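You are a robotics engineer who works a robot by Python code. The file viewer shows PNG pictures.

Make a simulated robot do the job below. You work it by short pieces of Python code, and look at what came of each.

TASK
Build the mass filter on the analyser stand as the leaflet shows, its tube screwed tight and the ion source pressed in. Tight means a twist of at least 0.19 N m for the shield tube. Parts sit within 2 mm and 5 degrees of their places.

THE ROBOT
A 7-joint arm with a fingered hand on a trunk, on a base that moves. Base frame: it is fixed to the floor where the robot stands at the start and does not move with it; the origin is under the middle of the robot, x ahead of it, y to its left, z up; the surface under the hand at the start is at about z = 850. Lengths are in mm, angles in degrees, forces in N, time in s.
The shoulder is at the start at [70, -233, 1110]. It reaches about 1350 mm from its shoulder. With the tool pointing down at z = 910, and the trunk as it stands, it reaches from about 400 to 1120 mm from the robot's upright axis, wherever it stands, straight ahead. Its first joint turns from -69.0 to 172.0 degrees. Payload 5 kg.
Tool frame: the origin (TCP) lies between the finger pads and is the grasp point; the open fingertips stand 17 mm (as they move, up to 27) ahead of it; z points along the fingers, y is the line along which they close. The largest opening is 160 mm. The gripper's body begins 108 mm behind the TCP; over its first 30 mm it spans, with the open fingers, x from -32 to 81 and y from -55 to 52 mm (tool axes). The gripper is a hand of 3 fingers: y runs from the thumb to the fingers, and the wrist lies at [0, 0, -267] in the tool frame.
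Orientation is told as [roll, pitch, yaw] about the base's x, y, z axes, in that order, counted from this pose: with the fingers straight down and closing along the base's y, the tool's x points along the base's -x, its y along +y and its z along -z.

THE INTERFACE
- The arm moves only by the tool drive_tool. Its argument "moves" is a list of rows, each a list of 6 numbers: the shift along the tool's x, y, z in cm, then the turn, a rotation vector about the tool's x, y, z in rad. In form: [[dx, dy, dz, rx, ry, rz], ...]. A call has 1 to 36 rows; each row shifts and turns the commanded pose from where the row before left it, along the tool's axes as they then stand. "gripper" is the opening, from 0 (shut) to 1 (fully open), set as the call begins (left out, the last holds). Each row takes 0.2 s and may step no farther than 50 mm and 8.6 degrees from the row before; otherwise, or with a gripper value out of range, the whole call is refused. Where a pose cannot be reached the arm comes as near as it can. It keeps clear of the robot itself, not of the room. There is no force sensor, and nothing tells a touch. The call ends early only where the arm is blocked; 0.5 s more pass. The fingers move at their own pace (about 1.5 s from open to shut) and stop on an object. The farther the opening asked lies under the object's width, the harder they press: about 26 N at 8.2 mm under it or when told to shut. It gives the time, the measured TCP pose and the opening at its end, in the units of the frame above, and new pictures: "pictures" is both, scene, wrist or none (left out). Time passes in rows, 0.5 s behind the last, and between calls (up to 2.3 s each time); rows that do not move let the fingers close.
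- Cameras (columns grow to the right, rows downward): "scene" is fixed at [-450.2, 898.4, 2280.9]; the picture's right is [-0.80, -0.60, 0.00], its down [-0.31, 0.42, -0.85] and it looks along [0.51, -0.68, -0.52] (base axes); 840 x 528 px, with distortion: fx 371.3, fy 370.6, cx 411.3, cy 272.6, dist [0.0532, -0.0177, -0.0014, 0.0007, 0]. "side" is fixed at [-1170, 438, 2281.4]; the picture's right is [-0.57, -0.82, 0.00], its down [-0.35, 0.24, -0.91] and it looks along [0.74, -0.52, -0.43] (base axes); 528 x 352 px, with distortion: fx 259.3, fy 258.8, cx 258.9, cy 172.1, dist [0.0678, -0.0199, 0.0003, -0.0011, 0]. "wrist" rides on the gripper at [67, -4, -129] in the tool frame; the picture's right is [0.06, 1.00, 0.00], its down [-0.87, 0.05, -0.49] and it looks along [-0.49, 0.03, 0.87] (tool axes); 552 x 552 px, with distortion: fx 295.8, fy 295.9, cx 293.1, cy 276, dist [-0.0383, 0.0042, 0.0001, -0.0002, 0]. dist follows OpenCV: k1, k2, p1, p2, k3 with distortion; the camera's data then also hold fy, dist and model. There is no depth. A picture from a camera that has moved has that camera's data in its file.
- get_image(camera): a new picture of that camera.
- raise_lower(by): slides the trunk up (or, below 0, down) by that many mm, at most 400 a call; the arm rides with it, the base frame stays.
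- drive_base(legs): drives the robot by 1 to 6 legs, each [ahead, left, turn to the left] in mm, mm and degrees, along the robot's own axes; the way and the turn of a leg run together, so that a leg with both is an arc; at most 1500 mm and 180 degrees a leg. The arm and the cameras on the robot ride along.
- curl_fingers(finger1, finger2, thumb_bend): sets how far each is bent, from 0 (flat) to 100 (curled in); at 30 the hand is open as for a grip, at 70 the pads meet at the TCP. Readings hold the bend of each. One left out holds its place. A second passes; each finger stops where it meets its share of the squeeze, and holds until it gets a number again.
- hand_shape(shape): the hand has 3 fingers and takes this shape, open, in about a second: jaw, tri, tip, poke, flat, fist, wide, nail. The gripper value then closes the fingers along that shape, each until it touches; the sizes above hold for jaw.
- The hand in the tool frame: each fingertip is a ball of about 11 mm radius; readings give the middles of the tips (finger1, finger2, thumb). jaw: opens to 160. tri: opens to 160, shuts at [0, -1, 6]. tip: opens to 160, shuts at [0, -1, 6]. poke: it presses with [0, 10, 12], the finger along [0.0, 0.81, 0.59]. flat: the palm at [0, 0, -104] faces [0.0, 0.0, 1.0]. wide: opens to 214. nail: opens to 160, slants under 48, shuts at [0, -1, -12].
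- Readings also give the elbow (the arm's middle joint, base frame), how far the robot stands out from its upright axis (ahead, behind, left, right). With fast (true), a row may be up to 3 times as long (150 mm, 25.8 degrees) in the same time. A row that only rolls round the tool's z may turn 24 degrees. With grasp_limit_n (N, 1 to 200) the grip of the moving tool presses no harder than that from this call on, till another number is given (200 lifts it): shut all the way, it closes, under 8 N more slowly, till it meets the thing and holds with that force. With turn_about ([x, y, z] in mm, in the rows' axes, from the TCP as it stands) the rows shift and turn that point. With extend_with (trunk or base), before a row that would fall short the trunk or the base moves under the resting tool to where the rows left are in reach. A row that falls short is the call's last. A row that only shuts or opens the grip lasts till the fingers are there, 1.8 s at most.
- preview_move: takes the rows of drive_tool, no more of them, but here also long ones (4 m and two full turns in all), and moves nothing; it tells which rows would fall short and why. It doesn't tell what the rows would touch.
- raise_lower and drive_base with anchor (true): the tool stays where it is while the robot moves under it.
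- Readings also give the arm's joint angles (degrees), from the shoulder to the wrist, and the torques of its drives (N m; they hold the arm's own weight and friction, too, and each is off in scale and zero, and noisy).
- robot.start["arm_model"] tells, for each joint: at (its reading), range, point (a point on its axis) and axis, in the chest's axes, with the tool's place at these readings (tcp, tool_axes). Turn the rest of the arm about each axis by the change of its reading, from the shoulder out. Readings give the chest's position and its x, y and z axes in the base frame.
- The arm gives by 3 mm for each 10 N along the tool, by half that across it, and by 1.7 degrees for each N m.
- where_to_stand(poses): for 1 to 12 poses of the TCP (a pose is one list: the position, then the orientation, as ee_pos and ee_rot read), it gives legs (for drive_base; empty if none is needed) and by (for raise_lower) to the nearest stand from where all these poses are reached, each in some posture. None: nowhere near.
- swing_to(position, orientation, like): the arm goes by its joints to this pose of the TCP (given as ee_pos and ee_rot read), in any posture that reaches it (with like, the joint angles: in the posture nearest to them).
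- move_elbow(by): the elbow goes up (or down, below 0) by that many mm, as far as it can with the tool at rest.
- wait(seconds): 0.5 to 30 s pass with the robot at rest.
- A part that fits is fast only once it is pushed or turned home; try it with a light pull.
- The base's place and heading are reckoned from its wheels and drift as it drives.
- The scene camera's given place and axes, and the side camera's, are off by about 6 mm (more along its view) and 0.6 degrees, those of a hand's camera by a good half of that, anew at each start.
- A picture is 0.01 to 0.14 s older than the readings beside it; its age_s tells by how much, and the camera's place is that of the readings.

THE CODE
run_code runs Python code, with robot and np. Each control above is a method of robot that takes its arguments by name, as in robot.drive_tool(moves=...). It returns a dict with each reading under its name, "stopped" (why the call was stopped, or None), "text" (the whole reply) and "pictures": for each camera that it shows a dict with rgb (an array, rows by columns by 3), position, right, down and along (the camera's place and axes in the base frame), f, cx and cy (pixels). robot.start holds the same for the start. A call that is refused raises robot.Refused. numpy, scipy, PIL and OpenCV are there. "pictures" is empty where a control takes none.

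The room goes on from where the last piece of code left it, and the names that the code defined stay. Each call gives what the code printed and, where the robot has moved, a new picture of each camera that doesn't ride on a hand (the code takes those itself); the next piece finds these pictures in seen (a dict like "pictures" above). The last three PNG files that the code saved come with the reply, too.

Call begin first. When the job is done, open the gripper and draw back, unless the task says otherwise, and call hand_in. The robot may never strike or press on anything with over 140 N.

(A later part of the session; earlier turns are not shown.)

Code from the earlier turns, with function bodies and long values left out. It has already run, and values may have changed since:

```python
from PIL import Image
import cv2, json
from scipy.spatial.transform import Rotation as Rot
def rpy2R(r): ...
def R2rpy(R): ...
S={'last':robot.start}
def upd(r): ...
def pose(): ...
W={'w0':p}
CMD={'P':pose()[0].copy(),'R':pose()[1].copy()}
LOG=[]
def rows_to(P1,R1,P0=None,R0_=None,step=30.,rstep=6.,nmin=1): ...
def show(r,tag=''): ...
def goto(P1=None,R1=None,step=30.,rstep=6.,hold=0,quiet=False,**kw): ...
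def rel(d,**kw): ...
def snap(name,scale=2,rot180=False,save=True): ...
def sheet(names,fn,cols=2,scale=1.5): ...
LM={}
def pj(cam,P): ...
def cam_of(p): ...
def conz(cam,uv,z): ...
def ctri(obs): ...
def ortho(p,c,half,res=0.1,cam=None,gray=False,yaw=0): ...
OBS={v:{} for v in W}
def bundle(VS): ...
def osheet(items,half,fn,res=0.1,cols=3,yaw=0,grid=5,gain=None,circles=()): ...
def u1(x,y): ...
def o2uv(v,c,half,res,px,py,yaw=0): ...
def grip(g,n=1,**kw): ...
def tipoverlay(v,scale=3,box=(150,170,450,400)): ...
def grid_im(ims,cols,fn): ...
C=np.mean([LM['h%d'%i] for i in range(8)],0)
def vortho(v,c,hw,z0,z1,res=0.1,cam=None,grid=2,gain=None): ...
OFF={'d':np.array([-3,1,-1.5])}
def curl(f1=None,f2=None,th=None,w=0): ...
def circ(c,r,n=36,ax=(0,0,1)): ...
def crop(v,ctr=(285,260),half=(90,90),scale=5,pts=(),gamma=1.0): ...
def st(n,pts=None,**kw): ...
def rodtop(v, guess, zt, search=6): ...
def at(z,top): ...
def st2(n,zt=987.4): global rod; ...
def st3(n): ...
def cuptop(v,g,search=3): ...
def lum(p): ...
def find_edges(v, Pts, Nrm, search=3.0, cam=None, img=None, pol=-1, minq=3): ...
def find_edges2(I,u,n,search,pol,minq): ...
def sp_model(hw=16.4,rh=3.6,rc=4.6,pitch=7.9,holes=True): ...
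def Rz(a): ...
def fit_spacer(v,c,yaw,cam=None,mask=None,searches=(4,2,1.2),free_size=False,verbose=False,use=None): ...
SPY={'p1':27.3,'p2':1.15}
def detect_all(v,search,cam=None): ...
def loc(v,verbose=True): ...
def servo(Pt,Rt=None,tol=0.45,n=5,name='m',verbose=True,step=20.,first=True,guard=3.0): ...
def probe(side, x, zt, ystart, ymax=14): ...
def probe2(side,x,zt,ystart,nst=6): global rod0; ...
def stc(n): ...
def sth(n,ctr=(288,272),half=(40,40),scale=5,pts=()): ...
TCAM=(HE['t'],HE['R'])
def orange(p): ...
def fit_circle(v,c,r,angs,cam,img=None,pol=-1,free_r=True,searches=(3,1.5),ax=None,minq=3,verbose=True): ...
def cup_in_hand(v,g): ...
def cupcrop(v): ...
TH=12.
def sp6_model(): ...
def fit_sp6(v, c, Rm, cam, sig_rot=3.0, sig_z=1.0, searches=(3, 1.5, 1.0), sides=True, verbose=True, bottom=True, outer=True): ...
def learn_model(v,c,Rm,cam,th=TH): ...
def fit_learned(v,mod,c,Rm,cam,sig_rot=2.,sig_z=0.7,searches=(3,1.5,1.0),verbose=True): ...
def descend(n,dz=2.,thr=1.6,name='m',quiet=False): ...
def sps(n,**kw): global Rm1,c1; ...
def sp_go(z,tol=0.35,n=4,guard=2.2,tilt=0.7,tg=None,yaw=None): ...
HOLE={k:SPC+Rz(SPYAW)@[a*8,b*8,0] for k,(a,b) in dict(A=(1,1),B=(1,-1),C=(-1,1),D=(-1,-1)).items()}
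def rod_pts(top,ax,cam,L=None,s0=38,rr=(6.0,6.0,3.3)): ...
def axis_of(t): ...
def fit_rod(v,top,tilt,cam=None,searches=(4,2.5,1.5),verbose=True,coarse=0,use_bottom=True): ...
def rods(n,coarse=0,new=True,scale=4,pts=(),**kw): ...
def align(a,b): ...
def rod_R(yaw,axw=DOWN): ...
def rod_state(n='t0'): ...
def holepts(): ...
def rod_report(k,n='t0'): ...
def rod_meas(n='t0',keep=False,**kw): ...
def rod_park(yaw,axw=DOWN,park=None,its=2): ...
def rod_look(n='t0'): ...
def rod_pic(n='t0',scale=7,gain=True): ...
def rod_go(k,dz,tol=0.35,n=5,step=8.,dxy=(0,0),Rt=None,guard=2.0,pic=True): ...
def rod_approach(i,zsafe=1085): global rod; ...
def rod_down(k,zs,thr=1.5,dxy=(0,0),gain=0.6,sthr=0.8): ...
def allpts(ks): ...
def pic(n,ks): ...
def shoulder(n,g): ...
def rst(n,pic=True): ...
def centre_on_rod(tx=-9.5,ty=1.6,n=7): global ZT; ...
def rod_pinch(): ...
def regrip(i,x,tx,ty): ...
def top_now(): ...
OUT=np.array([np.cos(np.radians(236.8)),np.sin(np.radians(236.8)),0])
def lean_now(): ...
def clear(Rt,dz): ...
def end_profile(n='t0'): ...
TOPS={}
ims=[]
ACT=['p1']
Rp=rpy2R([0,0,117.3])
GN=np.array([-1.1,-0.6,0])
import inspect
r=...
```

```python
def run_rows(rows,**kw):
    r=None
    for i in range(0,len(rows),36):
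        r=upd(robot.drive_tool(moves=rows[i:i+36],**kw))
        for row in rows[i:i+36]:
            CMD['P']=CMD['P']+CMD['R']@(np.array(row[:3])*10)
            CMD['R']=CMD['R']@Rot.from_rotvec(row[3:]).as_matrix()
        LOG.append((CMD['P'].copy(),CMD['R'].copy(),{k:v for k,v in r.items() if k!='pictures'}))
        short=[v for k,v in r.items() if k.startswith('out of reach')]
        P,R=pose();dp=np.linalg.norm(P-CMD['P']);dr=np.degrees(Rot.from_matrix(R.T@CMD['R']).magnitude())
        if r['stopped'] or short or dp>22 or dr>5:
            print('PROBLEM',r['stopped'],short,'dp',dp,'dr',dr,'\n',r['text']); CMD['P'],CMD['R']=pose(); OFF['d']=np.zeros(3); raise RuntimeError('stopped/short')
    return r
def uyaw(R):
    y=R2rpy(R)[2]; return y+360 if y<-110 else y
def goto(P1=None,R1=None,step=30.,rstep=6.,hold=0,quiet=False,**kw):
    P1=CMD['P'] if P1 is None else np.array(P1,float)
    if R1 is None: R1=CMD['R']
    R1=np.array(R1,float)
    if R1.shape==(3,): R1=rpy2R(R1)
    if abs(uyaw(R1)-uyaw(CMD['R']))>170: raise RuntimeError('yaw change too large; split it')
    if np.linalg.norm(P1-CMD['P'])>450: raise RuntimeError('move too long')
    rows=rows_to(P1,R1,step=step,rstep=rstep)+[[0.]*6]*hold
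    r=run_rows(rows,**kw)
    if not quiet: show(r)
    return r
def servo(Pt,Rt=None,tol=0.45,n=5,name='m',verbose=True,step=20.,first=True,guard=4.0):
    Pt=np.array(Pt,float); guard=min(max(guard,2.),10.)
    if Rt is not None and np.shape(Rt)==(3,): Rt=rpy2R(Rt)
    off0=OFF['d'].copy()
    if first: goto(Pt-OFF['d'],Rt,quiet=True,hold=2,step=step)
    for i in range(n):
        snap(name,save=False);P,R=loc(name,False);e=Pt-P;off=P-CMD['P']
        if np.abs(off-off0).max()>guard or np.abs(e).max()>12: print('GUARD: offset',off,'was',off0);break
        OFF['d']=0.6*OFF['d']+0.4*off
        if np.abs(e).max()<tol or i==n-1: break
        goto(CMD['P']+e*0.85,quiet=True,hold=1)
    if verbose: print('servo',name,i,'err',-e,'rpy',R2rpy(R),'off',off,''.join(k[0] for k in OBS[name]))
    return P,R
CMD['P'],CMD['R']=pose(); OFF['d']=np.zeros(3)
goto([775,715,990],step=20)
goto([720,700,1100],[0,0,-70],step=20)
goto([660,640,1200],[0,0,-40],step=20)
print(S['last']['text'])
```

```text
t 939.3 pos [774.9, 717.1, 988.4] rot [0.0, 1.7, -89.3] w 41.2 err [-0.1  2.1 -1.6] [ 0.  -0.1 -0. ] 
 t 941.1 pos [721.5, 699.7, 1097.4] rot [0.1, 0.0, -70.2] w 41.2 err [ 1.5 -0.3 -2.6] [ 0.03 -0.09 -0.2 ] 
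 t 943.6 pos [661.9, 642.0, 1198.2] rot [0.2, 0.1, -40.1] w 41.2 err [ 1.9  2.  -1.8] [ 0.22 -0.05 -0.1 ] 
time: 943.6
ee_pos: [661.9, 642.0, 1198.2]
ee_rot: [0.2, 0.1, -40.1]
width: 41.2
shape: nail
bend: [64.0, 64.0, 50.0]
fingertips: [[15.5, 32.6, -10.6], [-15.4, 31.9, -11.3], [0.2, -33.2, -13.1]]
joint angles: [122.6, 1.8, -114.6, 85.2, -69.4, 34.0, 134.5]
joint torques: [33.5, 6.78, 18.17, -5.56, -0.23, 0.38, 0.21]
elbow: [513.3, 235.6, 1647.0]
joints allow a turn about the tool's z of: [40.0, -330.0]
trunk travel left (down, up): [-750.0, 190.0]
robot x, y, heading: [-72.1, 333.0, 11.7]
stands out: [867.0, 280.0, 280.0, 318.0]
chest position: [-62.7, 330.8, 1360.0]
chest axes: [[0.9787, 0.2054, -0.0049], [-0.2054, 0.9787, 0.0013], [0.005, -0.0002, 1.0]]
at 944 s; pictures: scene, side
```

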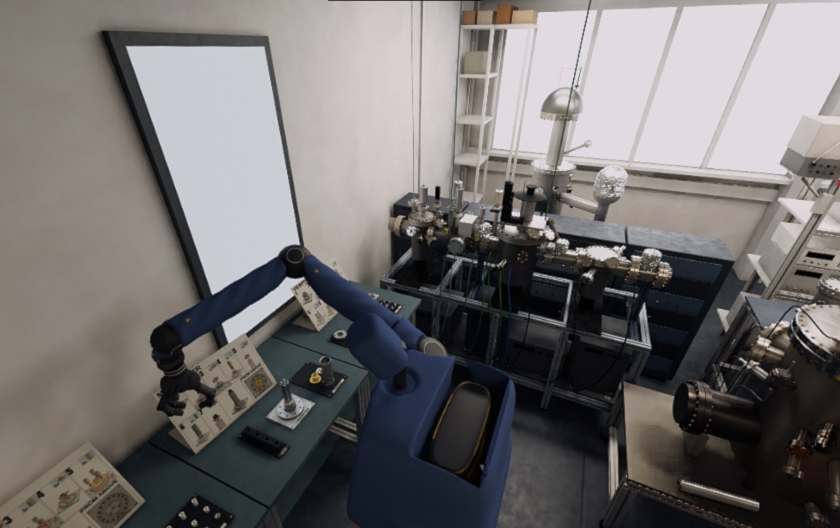

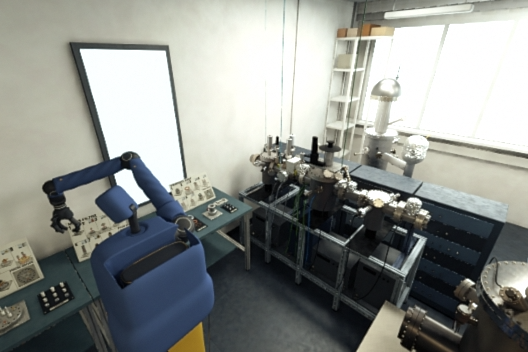

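```python
goto([650,330,1170],[0,0,11.8],step=25)
print(S['last']['joint angles'],S['last']['elbow'])
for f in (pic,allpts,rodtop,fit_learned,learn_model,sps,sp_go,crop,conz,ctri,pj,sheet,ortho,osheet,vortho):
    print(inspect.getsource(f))
print(TOPS,HOLE,ACT)
```

```text
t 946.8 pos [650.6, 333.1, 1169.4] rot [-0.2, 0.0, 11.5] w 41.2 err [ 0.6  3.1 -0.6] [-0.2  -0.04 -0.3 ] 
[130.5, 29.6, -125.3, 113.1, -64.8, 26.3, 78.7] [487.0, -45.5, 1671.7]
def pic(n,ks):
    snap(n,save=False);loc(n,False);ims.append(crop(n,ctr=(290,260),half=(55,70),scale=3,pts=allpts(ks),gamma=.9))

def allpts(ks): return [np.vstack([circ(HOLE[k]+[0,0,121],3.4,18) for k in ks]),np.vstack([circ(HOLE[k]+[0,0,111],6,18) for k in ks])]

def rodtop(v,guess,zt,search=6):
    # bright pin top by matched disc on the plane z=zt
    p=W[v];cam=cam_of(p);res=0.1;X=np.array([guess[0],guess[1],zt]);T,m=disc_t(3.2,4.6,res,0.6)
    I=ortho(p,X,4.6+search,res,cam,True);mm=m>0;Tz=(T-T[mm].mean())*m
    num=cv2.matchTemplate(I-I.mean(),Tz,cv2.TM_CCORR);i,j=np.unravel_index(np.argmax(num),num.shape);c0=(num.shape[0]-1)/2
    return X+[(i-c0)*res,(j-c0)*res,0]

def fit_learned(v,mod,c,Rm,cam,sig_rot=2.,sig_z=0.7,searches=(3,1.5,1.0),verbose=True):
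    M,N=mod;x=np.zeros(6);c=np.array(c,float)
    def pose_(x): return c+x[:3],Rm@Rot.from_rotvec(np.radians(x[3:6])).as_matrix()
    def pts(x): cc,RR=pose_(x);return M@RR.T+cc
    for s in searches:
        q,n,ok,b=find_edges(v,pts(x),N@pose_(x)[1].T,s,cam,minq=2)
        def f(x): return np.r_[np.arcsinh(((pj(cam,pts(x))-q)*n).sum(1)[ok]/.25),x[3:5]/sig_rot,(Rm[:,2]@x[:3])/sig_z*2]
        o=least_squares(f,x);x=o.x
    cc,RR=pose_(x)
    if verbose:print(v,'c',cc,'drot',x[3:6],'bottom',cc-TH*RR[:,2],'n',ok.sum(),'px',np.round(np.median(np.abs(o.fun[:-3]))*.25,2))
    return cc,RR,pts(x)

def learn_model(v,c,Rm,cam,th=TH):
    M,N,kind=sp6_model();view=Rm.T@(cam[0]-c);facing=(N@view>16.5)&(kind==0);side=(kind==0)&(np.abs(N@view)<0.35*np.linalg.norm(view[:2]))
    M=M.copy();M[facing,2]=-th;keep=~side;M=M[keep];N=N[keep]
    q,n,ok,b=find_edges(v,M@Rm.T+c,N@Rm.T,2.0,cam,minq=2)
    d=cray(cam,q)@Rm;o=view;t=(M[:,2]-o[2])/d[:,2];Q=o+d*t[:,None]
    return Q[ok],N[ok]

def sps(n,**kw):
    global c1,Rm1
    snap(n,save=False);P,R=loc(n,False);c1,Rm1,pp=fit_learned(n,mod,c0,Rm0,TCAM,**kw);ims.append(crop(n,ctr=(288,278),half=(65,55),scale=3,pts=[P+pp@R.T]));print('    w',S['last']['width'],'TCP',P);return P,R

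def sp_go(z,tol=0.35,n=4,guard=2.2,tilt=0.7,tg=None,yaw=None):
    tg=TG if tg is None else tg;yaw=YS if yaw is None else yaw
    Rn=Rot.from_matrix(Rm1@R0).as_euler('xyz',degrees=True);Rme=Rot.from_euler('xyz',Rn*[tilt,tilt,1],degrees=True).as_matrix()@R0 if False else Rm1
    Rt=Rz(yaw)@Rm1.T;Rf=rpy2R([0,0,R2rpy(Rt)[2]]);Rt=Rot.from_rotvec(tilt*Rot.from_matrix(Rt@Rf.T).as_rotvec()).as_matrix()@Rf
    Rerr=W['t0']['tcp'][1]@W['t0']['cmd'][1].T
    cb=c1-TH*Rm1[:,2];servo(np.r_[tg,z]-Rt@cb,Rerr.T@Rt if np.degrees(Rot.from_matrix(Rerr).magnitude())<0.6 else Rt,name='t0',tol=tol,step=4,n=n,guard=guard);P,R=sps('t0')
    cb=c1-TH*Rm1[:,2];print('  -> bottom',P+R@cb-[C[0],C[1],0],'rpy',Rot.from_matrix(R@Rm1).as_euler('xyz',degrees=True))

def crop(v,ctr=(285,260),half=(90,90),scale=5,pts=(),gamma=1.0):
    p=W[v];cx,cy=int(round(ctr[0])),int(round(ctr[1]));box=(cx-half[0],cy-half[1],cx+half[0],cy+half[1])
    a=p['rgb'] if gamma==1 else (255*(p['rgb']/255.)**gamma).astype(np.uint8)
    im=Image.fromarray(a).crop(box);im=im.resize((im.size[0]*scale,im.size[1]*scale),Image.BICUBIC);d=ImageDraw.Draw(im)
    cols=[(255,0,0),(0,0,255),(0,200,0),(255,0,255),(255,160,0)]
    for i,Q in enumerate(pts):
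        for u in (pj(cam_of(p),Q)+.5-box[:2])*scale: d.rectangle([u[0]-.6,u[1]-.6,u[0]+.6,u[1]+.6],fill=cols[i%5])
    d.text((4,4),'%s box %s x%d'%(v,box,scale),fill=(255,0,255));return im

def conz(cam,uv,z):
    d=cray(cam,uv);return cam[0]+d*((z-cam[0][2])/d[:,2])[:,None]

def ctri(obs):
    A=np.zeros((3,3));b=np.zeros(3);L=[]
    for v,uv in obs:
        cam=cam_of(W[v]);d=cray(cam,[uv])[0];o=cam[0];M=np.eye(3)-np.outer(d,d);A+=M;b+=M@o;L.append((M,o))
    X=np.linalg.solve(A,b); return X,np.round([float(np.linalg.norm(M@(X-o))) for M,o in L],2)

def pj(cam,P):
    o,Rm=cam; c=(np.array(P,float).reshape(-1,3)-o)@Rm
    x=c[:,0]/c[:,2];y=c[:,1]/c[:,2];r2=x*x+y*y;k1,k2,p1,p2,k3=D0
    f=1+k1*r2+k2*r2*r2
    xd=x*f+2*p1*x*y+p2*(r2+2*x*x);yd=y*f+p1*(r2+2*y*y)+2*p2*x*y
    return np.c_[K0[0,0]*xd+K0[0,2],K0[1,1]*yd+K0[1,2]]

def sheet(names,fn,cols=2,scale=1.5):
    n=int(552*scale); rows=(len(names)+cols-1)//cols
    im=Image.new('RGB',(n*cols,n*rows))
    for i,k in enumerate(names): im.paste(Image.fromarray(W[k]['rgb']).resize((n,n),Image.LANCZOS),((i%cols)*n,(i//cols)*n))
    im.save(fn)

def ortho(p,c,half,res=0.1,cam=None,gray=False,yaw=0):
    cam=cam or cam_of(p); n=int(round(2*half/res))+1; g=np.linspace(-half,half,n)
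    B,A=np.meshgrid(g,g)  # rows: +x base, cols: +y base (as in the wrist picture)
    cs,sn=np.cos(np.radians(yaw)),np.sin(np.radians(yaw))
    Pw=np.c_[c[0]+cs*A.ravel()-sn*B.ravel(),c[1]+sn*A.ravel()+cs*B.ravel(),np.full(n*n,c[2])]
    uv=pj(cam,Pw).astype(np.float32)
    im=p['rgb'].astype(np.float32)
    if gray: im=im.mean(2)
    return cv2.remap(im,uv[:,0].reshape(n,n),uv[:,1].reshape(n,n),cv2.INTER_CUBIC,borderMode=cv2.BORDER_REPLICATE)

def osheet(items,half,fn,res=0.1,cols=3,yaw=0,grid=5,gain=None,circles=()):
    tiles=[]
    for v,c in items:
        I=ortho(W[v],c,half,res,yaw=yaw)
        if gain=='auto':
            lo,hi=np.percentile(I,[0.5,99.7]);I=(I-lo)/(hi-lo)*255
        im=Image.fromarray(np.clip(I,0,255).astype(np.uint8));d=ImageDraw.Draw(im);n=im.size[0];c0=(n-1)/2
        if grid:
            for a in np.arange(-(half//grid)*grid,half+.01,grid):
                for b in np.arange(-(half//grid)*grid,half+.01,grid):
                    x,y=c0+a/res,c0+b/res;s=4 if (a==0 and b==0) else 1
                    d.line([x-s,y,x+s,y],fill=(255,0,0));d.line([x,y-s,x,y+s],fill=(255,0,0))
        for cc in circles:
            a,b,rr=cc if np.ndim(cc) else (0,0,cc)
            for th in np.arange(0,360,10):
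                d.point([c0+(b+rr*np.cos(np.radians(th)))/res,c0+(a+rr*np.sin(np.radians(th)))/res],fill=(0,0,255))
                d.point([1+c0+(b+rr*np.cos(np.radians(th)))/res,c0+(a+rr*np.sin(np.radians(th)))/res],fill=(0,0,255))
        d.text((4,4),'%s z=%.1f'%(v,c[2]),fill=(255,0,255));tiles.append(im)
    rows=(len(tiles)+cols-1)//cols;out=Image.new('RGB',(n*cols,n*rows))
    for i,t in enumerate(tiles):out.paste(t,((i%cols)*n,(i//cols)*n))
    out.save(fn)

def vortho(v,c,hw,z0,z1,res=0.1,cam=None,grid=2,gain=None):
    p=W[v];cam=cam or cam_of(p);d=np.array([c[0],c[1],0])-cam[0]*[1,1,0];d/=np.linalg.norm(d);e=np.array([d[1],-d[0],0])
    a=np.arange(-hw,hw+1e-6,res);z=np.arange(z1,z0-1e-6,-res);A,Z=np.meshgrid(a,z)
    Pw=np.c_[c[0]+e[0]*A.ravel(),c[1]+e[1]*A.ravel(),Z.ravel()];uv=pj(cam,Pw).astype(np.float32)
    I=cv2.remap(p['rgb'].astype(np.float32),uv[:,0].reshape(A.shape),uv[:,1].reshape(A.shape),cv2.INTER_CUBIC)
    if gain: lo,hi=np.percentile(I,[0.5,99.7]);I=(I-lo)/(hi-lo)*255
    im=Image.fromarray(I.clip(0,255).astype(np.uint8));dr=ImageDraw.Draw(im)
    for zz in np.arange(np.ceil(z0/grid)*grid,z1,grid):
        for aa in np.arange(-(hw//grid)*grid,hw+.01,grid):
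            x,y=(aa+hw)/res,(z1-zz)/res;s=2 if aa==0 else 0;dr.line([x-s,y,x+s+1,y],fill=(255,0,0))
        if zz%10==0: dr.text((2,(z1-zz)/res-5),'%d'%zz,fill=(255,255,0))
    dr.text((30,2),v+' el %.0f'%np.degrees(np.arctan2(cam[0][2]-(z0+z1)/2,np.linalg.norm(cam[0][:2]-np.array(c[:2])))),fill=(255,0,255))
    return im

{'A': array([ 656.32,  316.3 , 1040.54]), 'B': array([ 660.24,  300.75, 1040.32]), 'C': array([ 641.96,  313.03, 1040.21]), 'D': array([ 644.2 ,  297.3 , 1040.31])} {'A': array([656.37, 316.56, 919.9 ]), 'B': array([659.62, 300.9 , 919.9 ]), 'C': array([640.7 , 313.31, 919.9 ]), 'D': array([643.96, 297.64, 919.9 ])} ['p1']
at 947 s; pictures: scene, side
```

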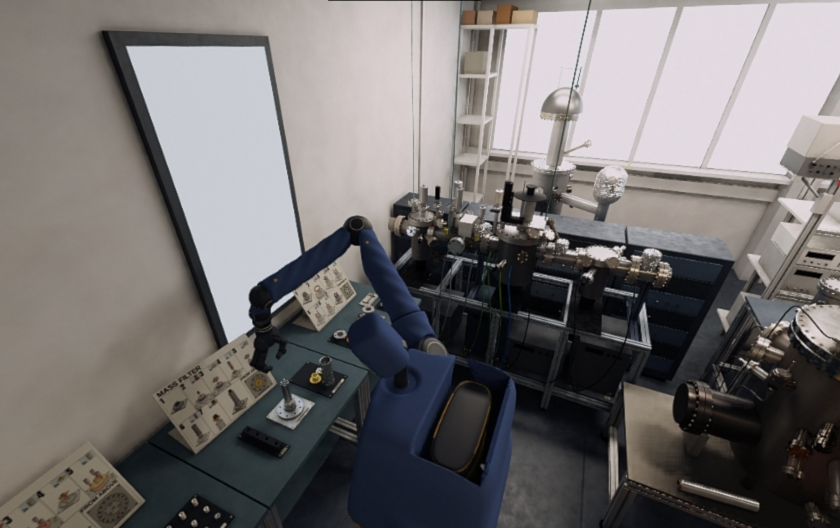

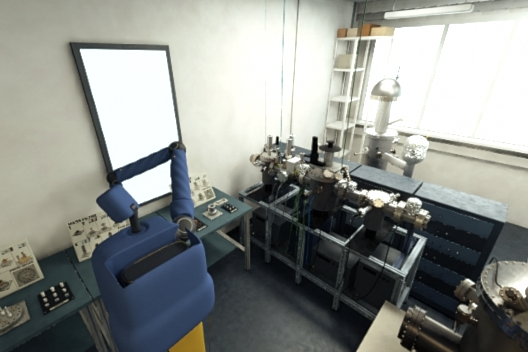

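```python
goto([650,304,1095],[0,0,11.8],step=20,hold=2)
snap('x1');loc('x1')
goto([650,304,1095],[0,0,101.8],hold=2)
snap('x2');loc('x2')
ims=[crop(n,ctr=(290,290),half=(90,130),scale=3,pts=allpts('ABCD'),gamma=.9) for n in ('x1','x2')]
def hs(ims,fn,cols=None):
    cols=cols or len(ims);w=max(i.size[0] for i in ims);h=max(i.size[1] for i in ims);rows=(len(ims)+cols-1)//cols
    o=Image.new('RGB',(w*cols,h*rows))
    for k,i in enumerate(ims):o.paste(i,((k%cols)*w,(k//cols)*h))
    o.save(fn)
hs(ims,'chk.png')
```

```text
t 948.5 pos [650.1, 304.5, 1095.9] rot [0.0, 0.0, 11.6] w 41.2 err [0.1 0.5 0.9] [ 0.  -0.  -0.2] 
 loc x1 TCP [ 650.16  306.47 1096.  ] [-0.09  0.03 11.68] vs cmd [0.16 2.47 1.  ] hhhhhhttttrr px 0.08
 t 952.0 pos [648.9, 306.3, 1095.9] rot [0.1, -0.2, 101.6] w 41.2 err [-1.1  2.3  0.9] [ 0.18  0.14 -0.2 ] 
 loc x2 TCP [ 650.66  306.1  1094.94] [  0.04  -0.18 101.66] vs cmd [ 0.66  2.1  -0.06] hhhhhhttr px 0.05
at 952 s; pictures: scene, side, x1.png, x2.png, chk.png
```

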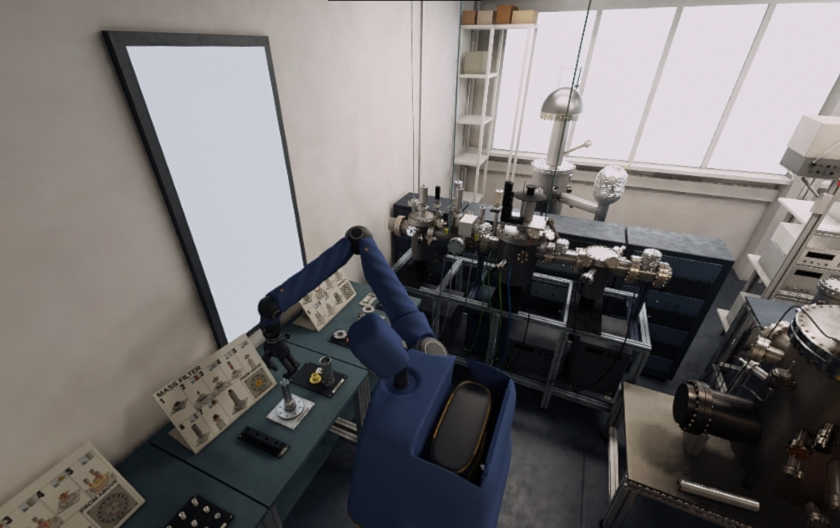

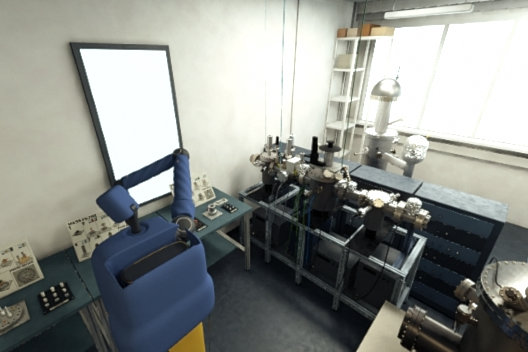

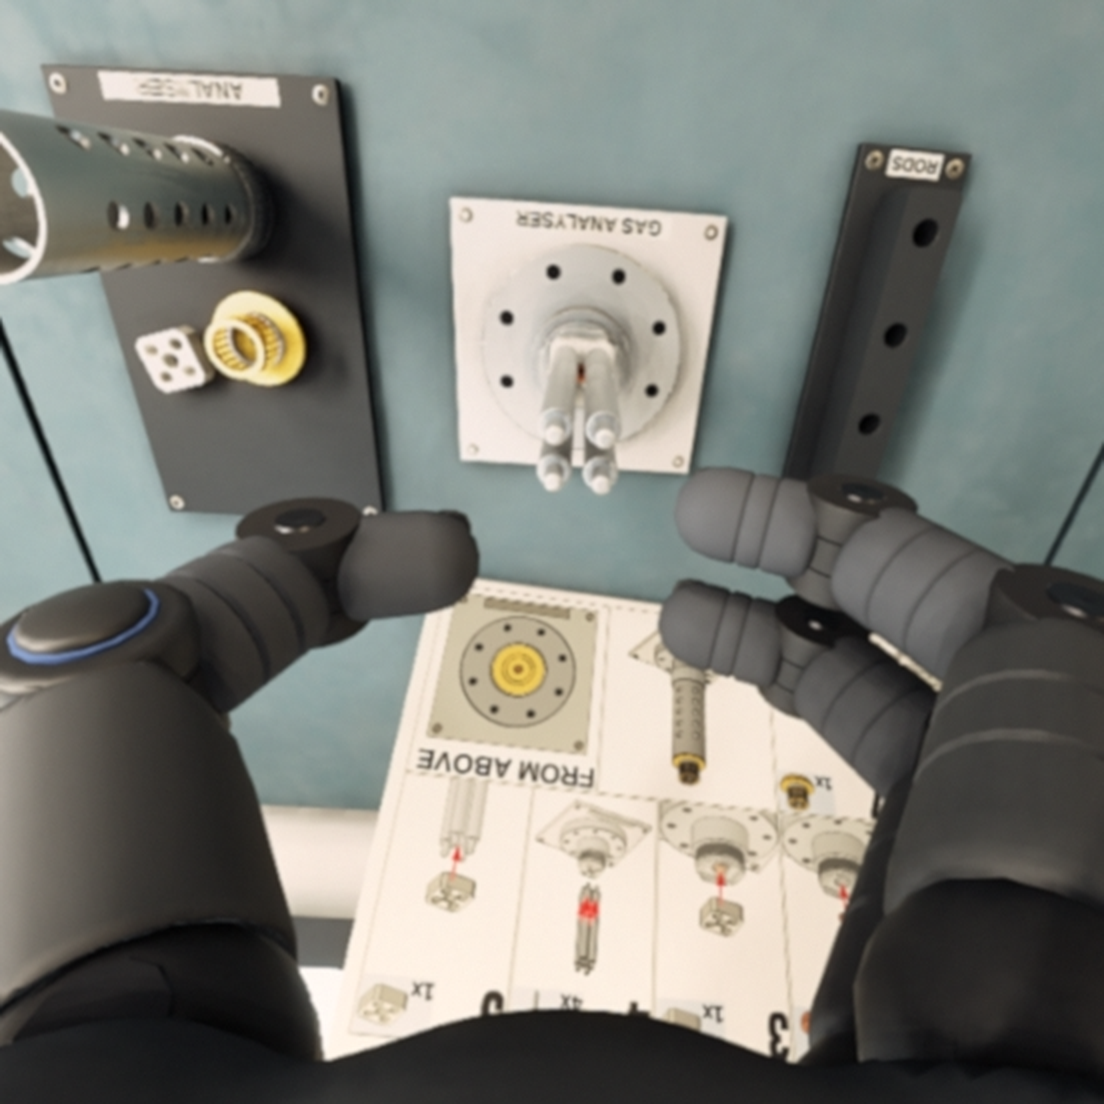

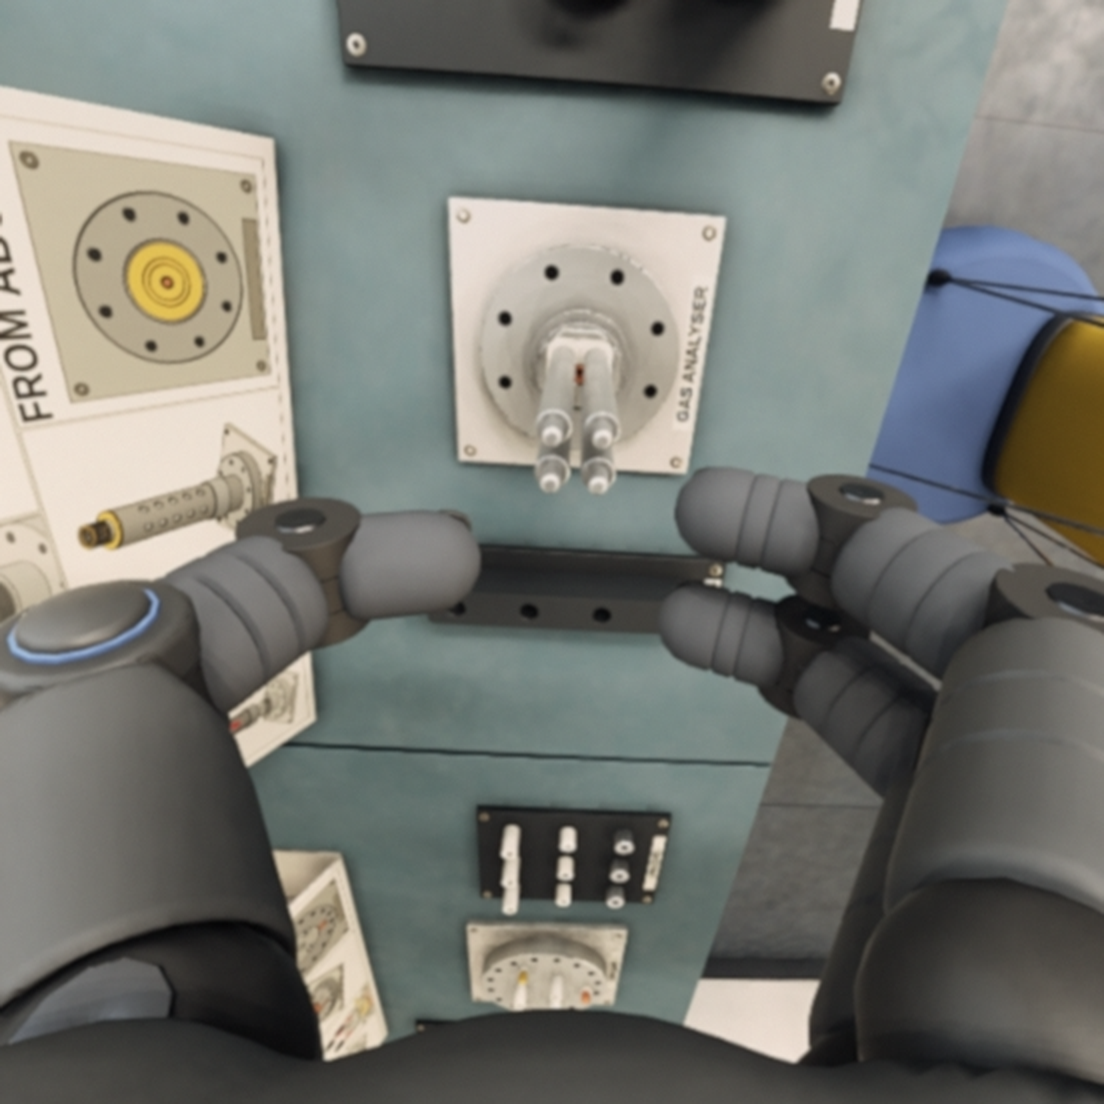

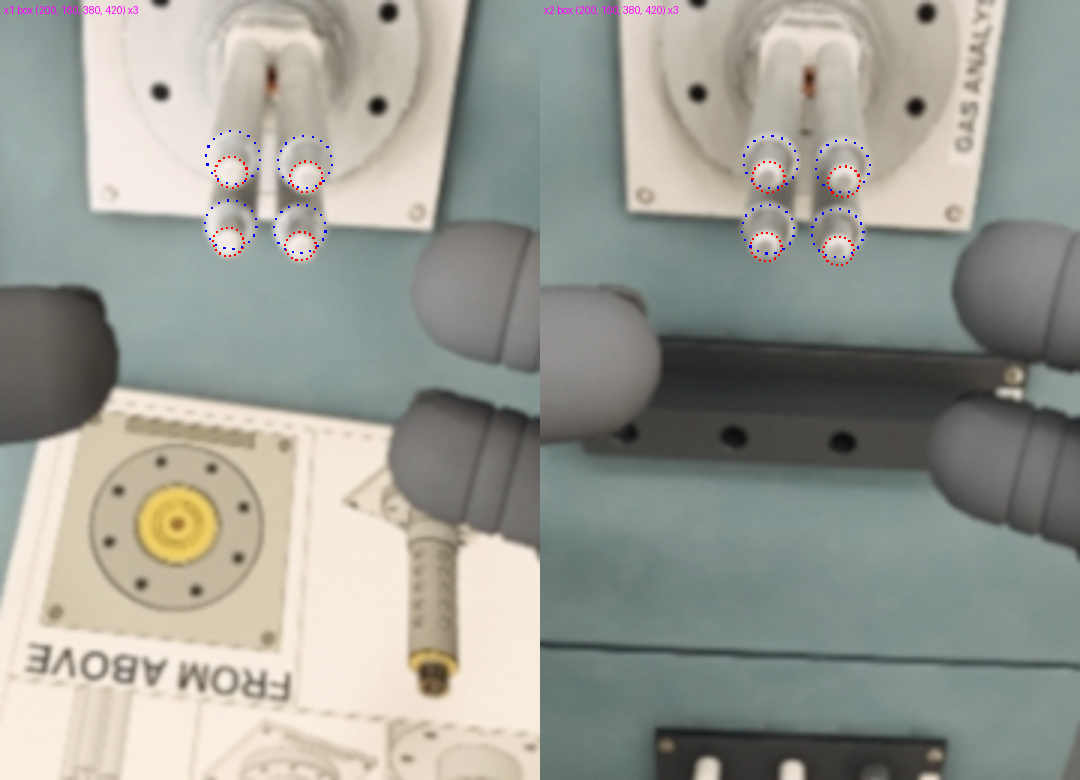

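```python
for k in 'ABCD':
    obs=[]
    for v in ('x1','x2'):
        X=rodtop(v,HOLE[k],1040.3,search=2.5);obs.append((v,pj(cam_of(W[v]),X)[0]))
    X,e=ctri(obs);print(k,X,X-HOLE[k],e)
a=robot.start['pictures']['scene']['rgb'];b=seen['scene']['rgb']
box=(0,240,440,528)
hs([Image.fromarray(x).crop(box).resize((1100,720),Image.BICUBIC) for x in (a,b)],'cmp.png',cols=1)
```

```text
A [ 656.92  316.32 1039.82] [  0.56  -0.25 119.92] [0.37 0.37]
B [ 659.9   300.41 1040.56] [  0.28  -0.49 120.66] [0.33 0.33]
C [ 641.21  312.66 1040.51] [  0.51  -0.64 120.61] [0.37 0.37]
D [ 644.5   297.64 1039.28] [  0.54  -0.   119.38] [0.52 0.52]
at 952 s; pictures: cmp.png
```

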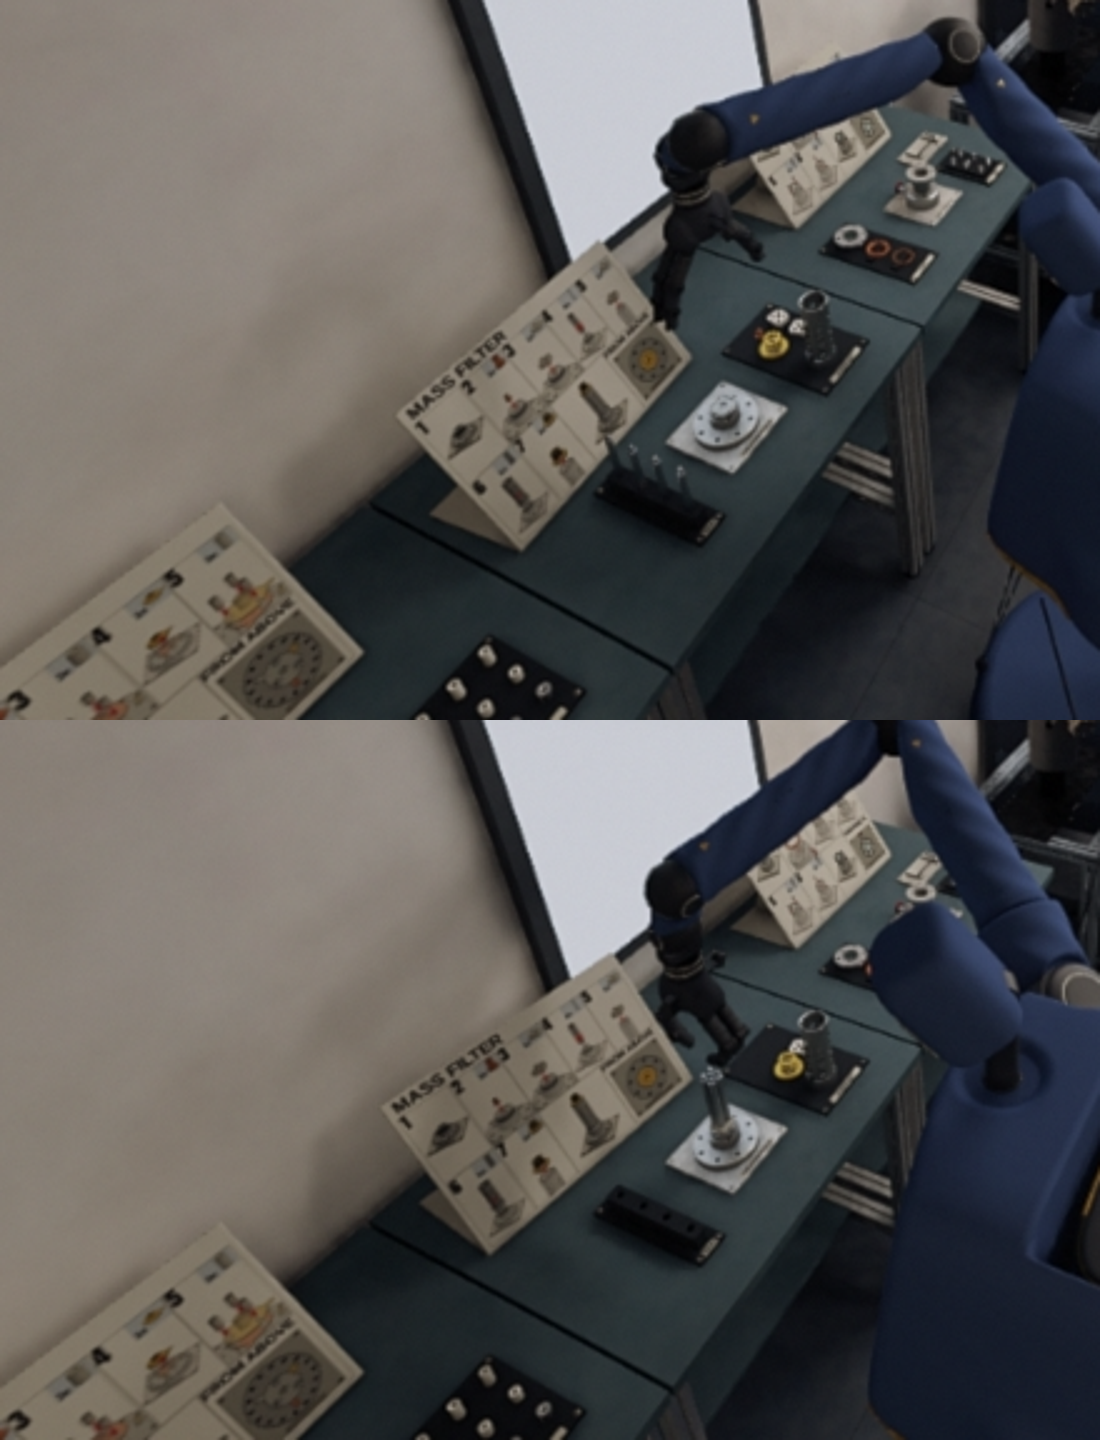

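```python
ps=robot.start['pictures']['scene'];print({k:v for k,v in ps.items() if k!='rgb'})
Ks=np.array([[371.3,0,411.3],[0,370.6,272.6],[0,0,1]]);Ds=np.array([0.0532,-0.0177,-0.0014,0.0007,0])
Rs=np.array([ps['right'],ps['down'],ps['along']],float).T;Os=np.array(ps['position'],float)
def sonz(uv,z):
    x=cv2.undistortPoints(np.array(uv,float).reshape(-1,1,2),Ks,Ds).reshape(-1,2);d=np.c_[x,np.ones(len(x))]@Rs.T
    return Os+d*((z-Os[2])/d[:,2])[:,None]
def px(u,v): return [u/2.5-.5,v/2.5+240-.5]
old=dict(bl=(522,550),br=(691,356),tl=(396,413),tr=(598,242));new=dict(bl=(489,535),br=(692,361),tl=(381,385),tr=(611,234))
for k in old:
    z=850 if k[0]=='b' else 1123
    a_,b_=sonz(px(*old[k]),z)[0],sonz(px(*new[k]),z)[0];print(k,a_,b_,b_-a_)
print(list(W.keys())[:60],len(W))
box=(140,325,300,470)
hs([Image.fromarray(x).crop(box).resize((800,725),Image.BICUBIC) for x in (a,b)],'cmp.png',cols=2)
```

```text
{'position': array([-450.2,  898.4, 2280.9]), 'right': array([-0.8, -0.6,  0. ]), 'down': array([-0.31,  0.42, -0.85]), 'along': array([ 0.51, -0.68, -0.52]), 'f': 371.3, 'cx': 411.3, 'cy': 272.6, 'fy': 370.6, 'dist': array([ 0.05, -0.02, -0.  ,  0.  ,  0.  ]), 'model': 'radial', 'age_s': 0.105}
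bl [735.57 661.09 850.  ] [803.32 678.6  850.  ] [67.76 17.51  0.  ]
br [857.13 258.6  850.  ] [844.83 265.24 850.  ] [-12.3    6.65   0.  ]
tl [ 867.18  702.07 1123.  ] [ 940.66  691.37 1123.  ] [ 73.48 -10.7    0.  ]
tr [ 975.22  312.96 1123.  ] [ 976.27  286.2  1123.  ] [  1.05 -26.76   0.  ]
['w0', 'w1', 'w2', 'w3', 'a0', 'a1', 'a2', 'a3', 'a4', 'a5', 'a6', 'a7', 'b0', 'b1', 'b2', 'b3', 'b4', 'b5', 'b6', 'b7', 'b8', 'c0', 'c1', 'c2', 'd0', 'd1', 'd2', 'd3', 'e0', 'tip0.20', 'tip0.06', 'tip0.00', 'tri0.20', 'tri0.06', 'tri0.00', 'jaw0.20', 'jaw0.06', 'jaw0.00', 'nail0.20', 'nail0.06', 'nail0.00', 'f0', 'f1', 'f2', 'f3', 'm', 'cf55', 'cf60', 'cf63', 'cf66', 'cf68', 'cf70', 'cf73', 'cf76', 'g0', 'g1', 'h66.0', 'h67.5', 'h68.5', 'h69.5'] 116
at 952 s; pictures: cmp.png
```

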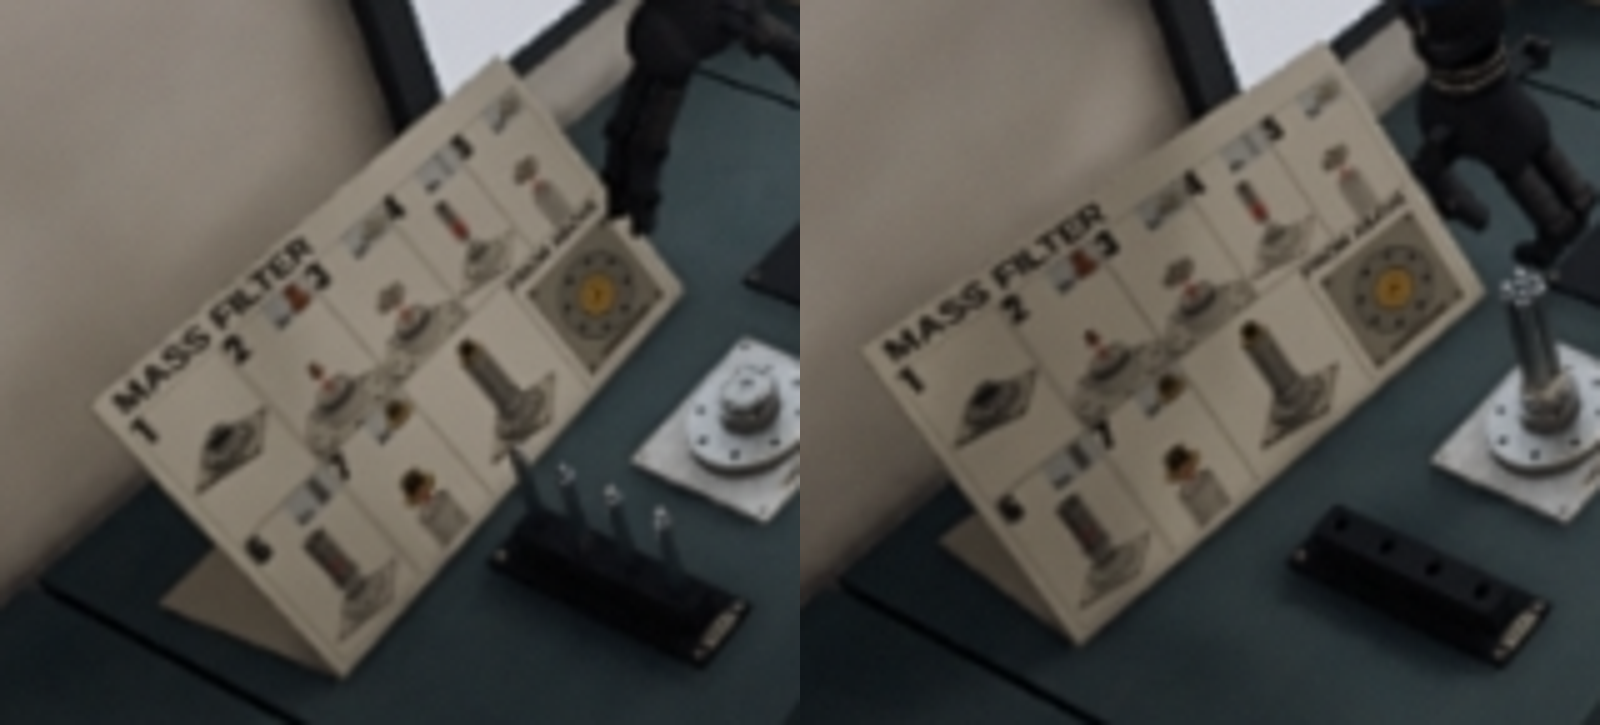

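```python
OFF['d']=np.array([0.4,2.2,0.4])
Rg=rpy2R([0,0,117.3]);p1=np.array(LM['p1'])
def over(z,c=p1,R=Rg,t=(-1.1,-0.6)): return np.r_[c[:2],z]-R@np.array([t[0],t[1],0])
goto(over(1095)-OFF['d'],Rg,step=25,hold=1)
snap('y0');loc('y0')
goto(over(1040)-OFF['d'],Rg,step=20,hold=1)
snap('y1');loc('y1')
print(TH,TCAM)
```

```text
t 955.2 pos [715.9, 70.1, 1096.4] rot [0.0, -0.1, 117.0] w 41.2 err [-0.79  0.5   1.8 ] [ 0.09  0.05 -0.3 ] 
 loc y0 TCP [ 717.37   70.54 1095.1 ] [  0.03  -0.03 117.01] vs cmd [0.68 0.94 0.5 ] hhhhhhtttr px 0.09
 t 956.1 pos [716.6, 69.6, 1039.9] rot [0.1, -0.1, 117.0] w 41.2 err [-0.09  0.    0.3 ] [ 0.04  0.13 -0.3 ] 
 loc y1 TCP [ 717.4    70.61 1039.95] [  0.15  -0.06 116.98] vs cmd [0.7  1.01 0.35] hhhhhhttt px 0.07
12.0 (array([  69.37,   -1.25, -126.87]), array([[ 0.06, -0.87, -0.5 ],
       [ 1.  ,  0.05,  0.03],
       [-0.  , -0.5 ,  0.87]]))
at 956 s; pictures: scene, side, y0.png, y1.png
```

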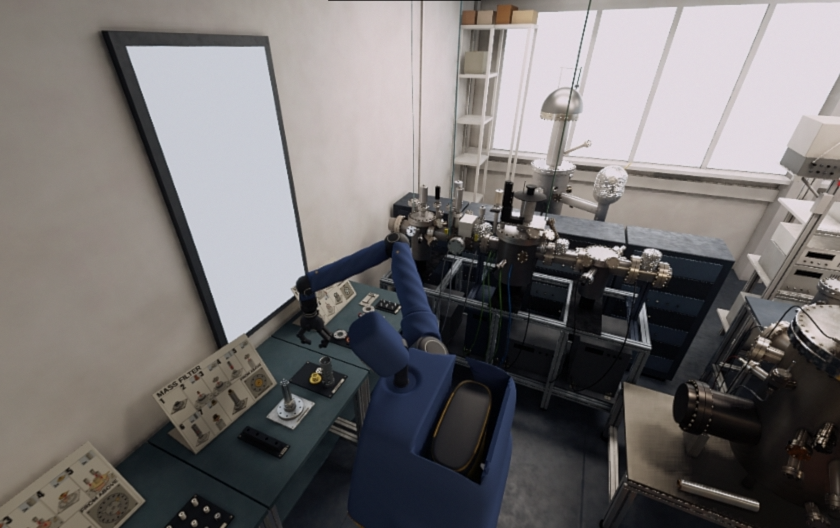

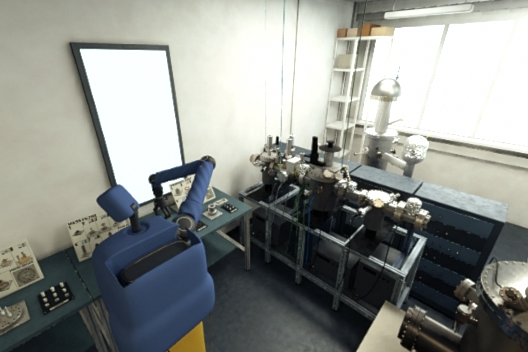

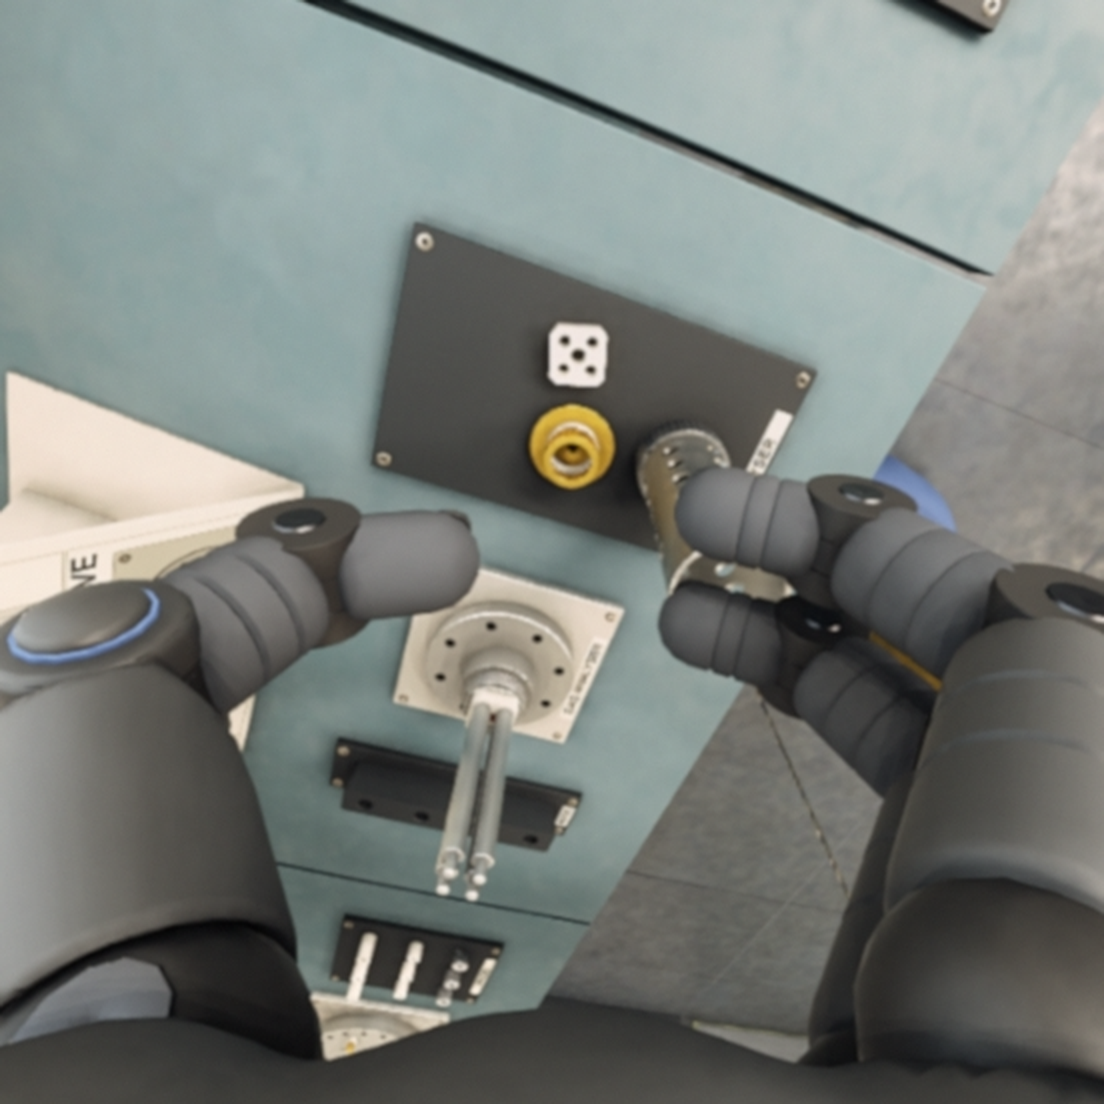

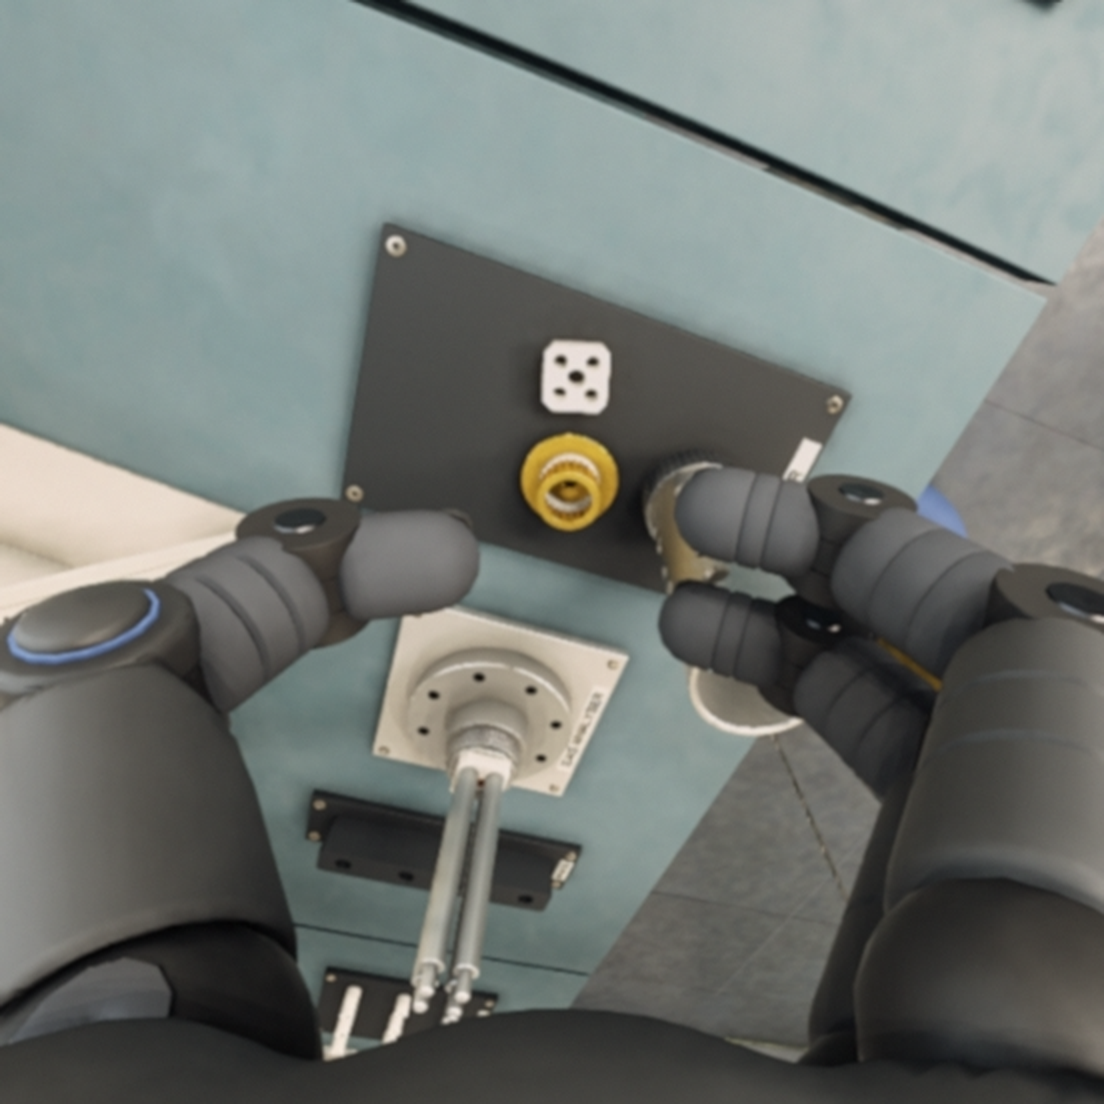

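```python
OFF['d']=np.array([0.7,1.0,0.35]);Rg2=rpy2R([0,0,117.6])
goto(over(980,t=(-8,-0.6))-OFF['d'],Rg2,step=12,hold=1);snap('y2',save=False);loc('y2')
goto(over(905,t=(-8,-0.6))-OFF['d'],Rg2,step=10,hold=1);snap('y3');loc('y3')
for v in ('y1','y2','y3'): fit_spacer(v,p1,27.3,verbose=True)
print(S['last']['joint torques'])
```

```text
t 957.7 pos [720.3, 66.3, 979.4] rot [0.2, -0.1, 117.5] w 41.2 err [ 0.74  1.63 -0.25] [-0.    0.22 -0.1 ] 
 loc y2 TCP [720.91  66.65 979.4 ] [  0.25  -0.03 117.5 ] vs cmd [ 1.35  1.98 -0.25] hhhhhht px 0.06
 t 959.9 pos [719.6, 65.2, 905.0] rot [0.1, -0.1, 117.5] w 41.2 err [0.04 0.53 0.35] [ 0.04  0.13 -0.1 ] 
 loc y3 TCP [721.09  66.85 904.39] [  0.14   0.02 117.45] vs cmd [ 1.53  2.18 -0.26] hhhhhht px 0.07
y1 spacer [717.82  71.94  27.34   0.49   1.68  -0.  ] n 100 med px 0.21
y2 spacer [716.95  73.04  27.68   0.25   0.38   0.  ] n 92 med px 0.12
y3 spacer [716.87  72.92  27.25   0.21   0.29  -0.  ] n 99 med px 0.19
[26.73, -13.43, 22.33, -0.05, -0.08, 0.32, 0.1]
at 960 s; pictures: scene, side, y3.png
```

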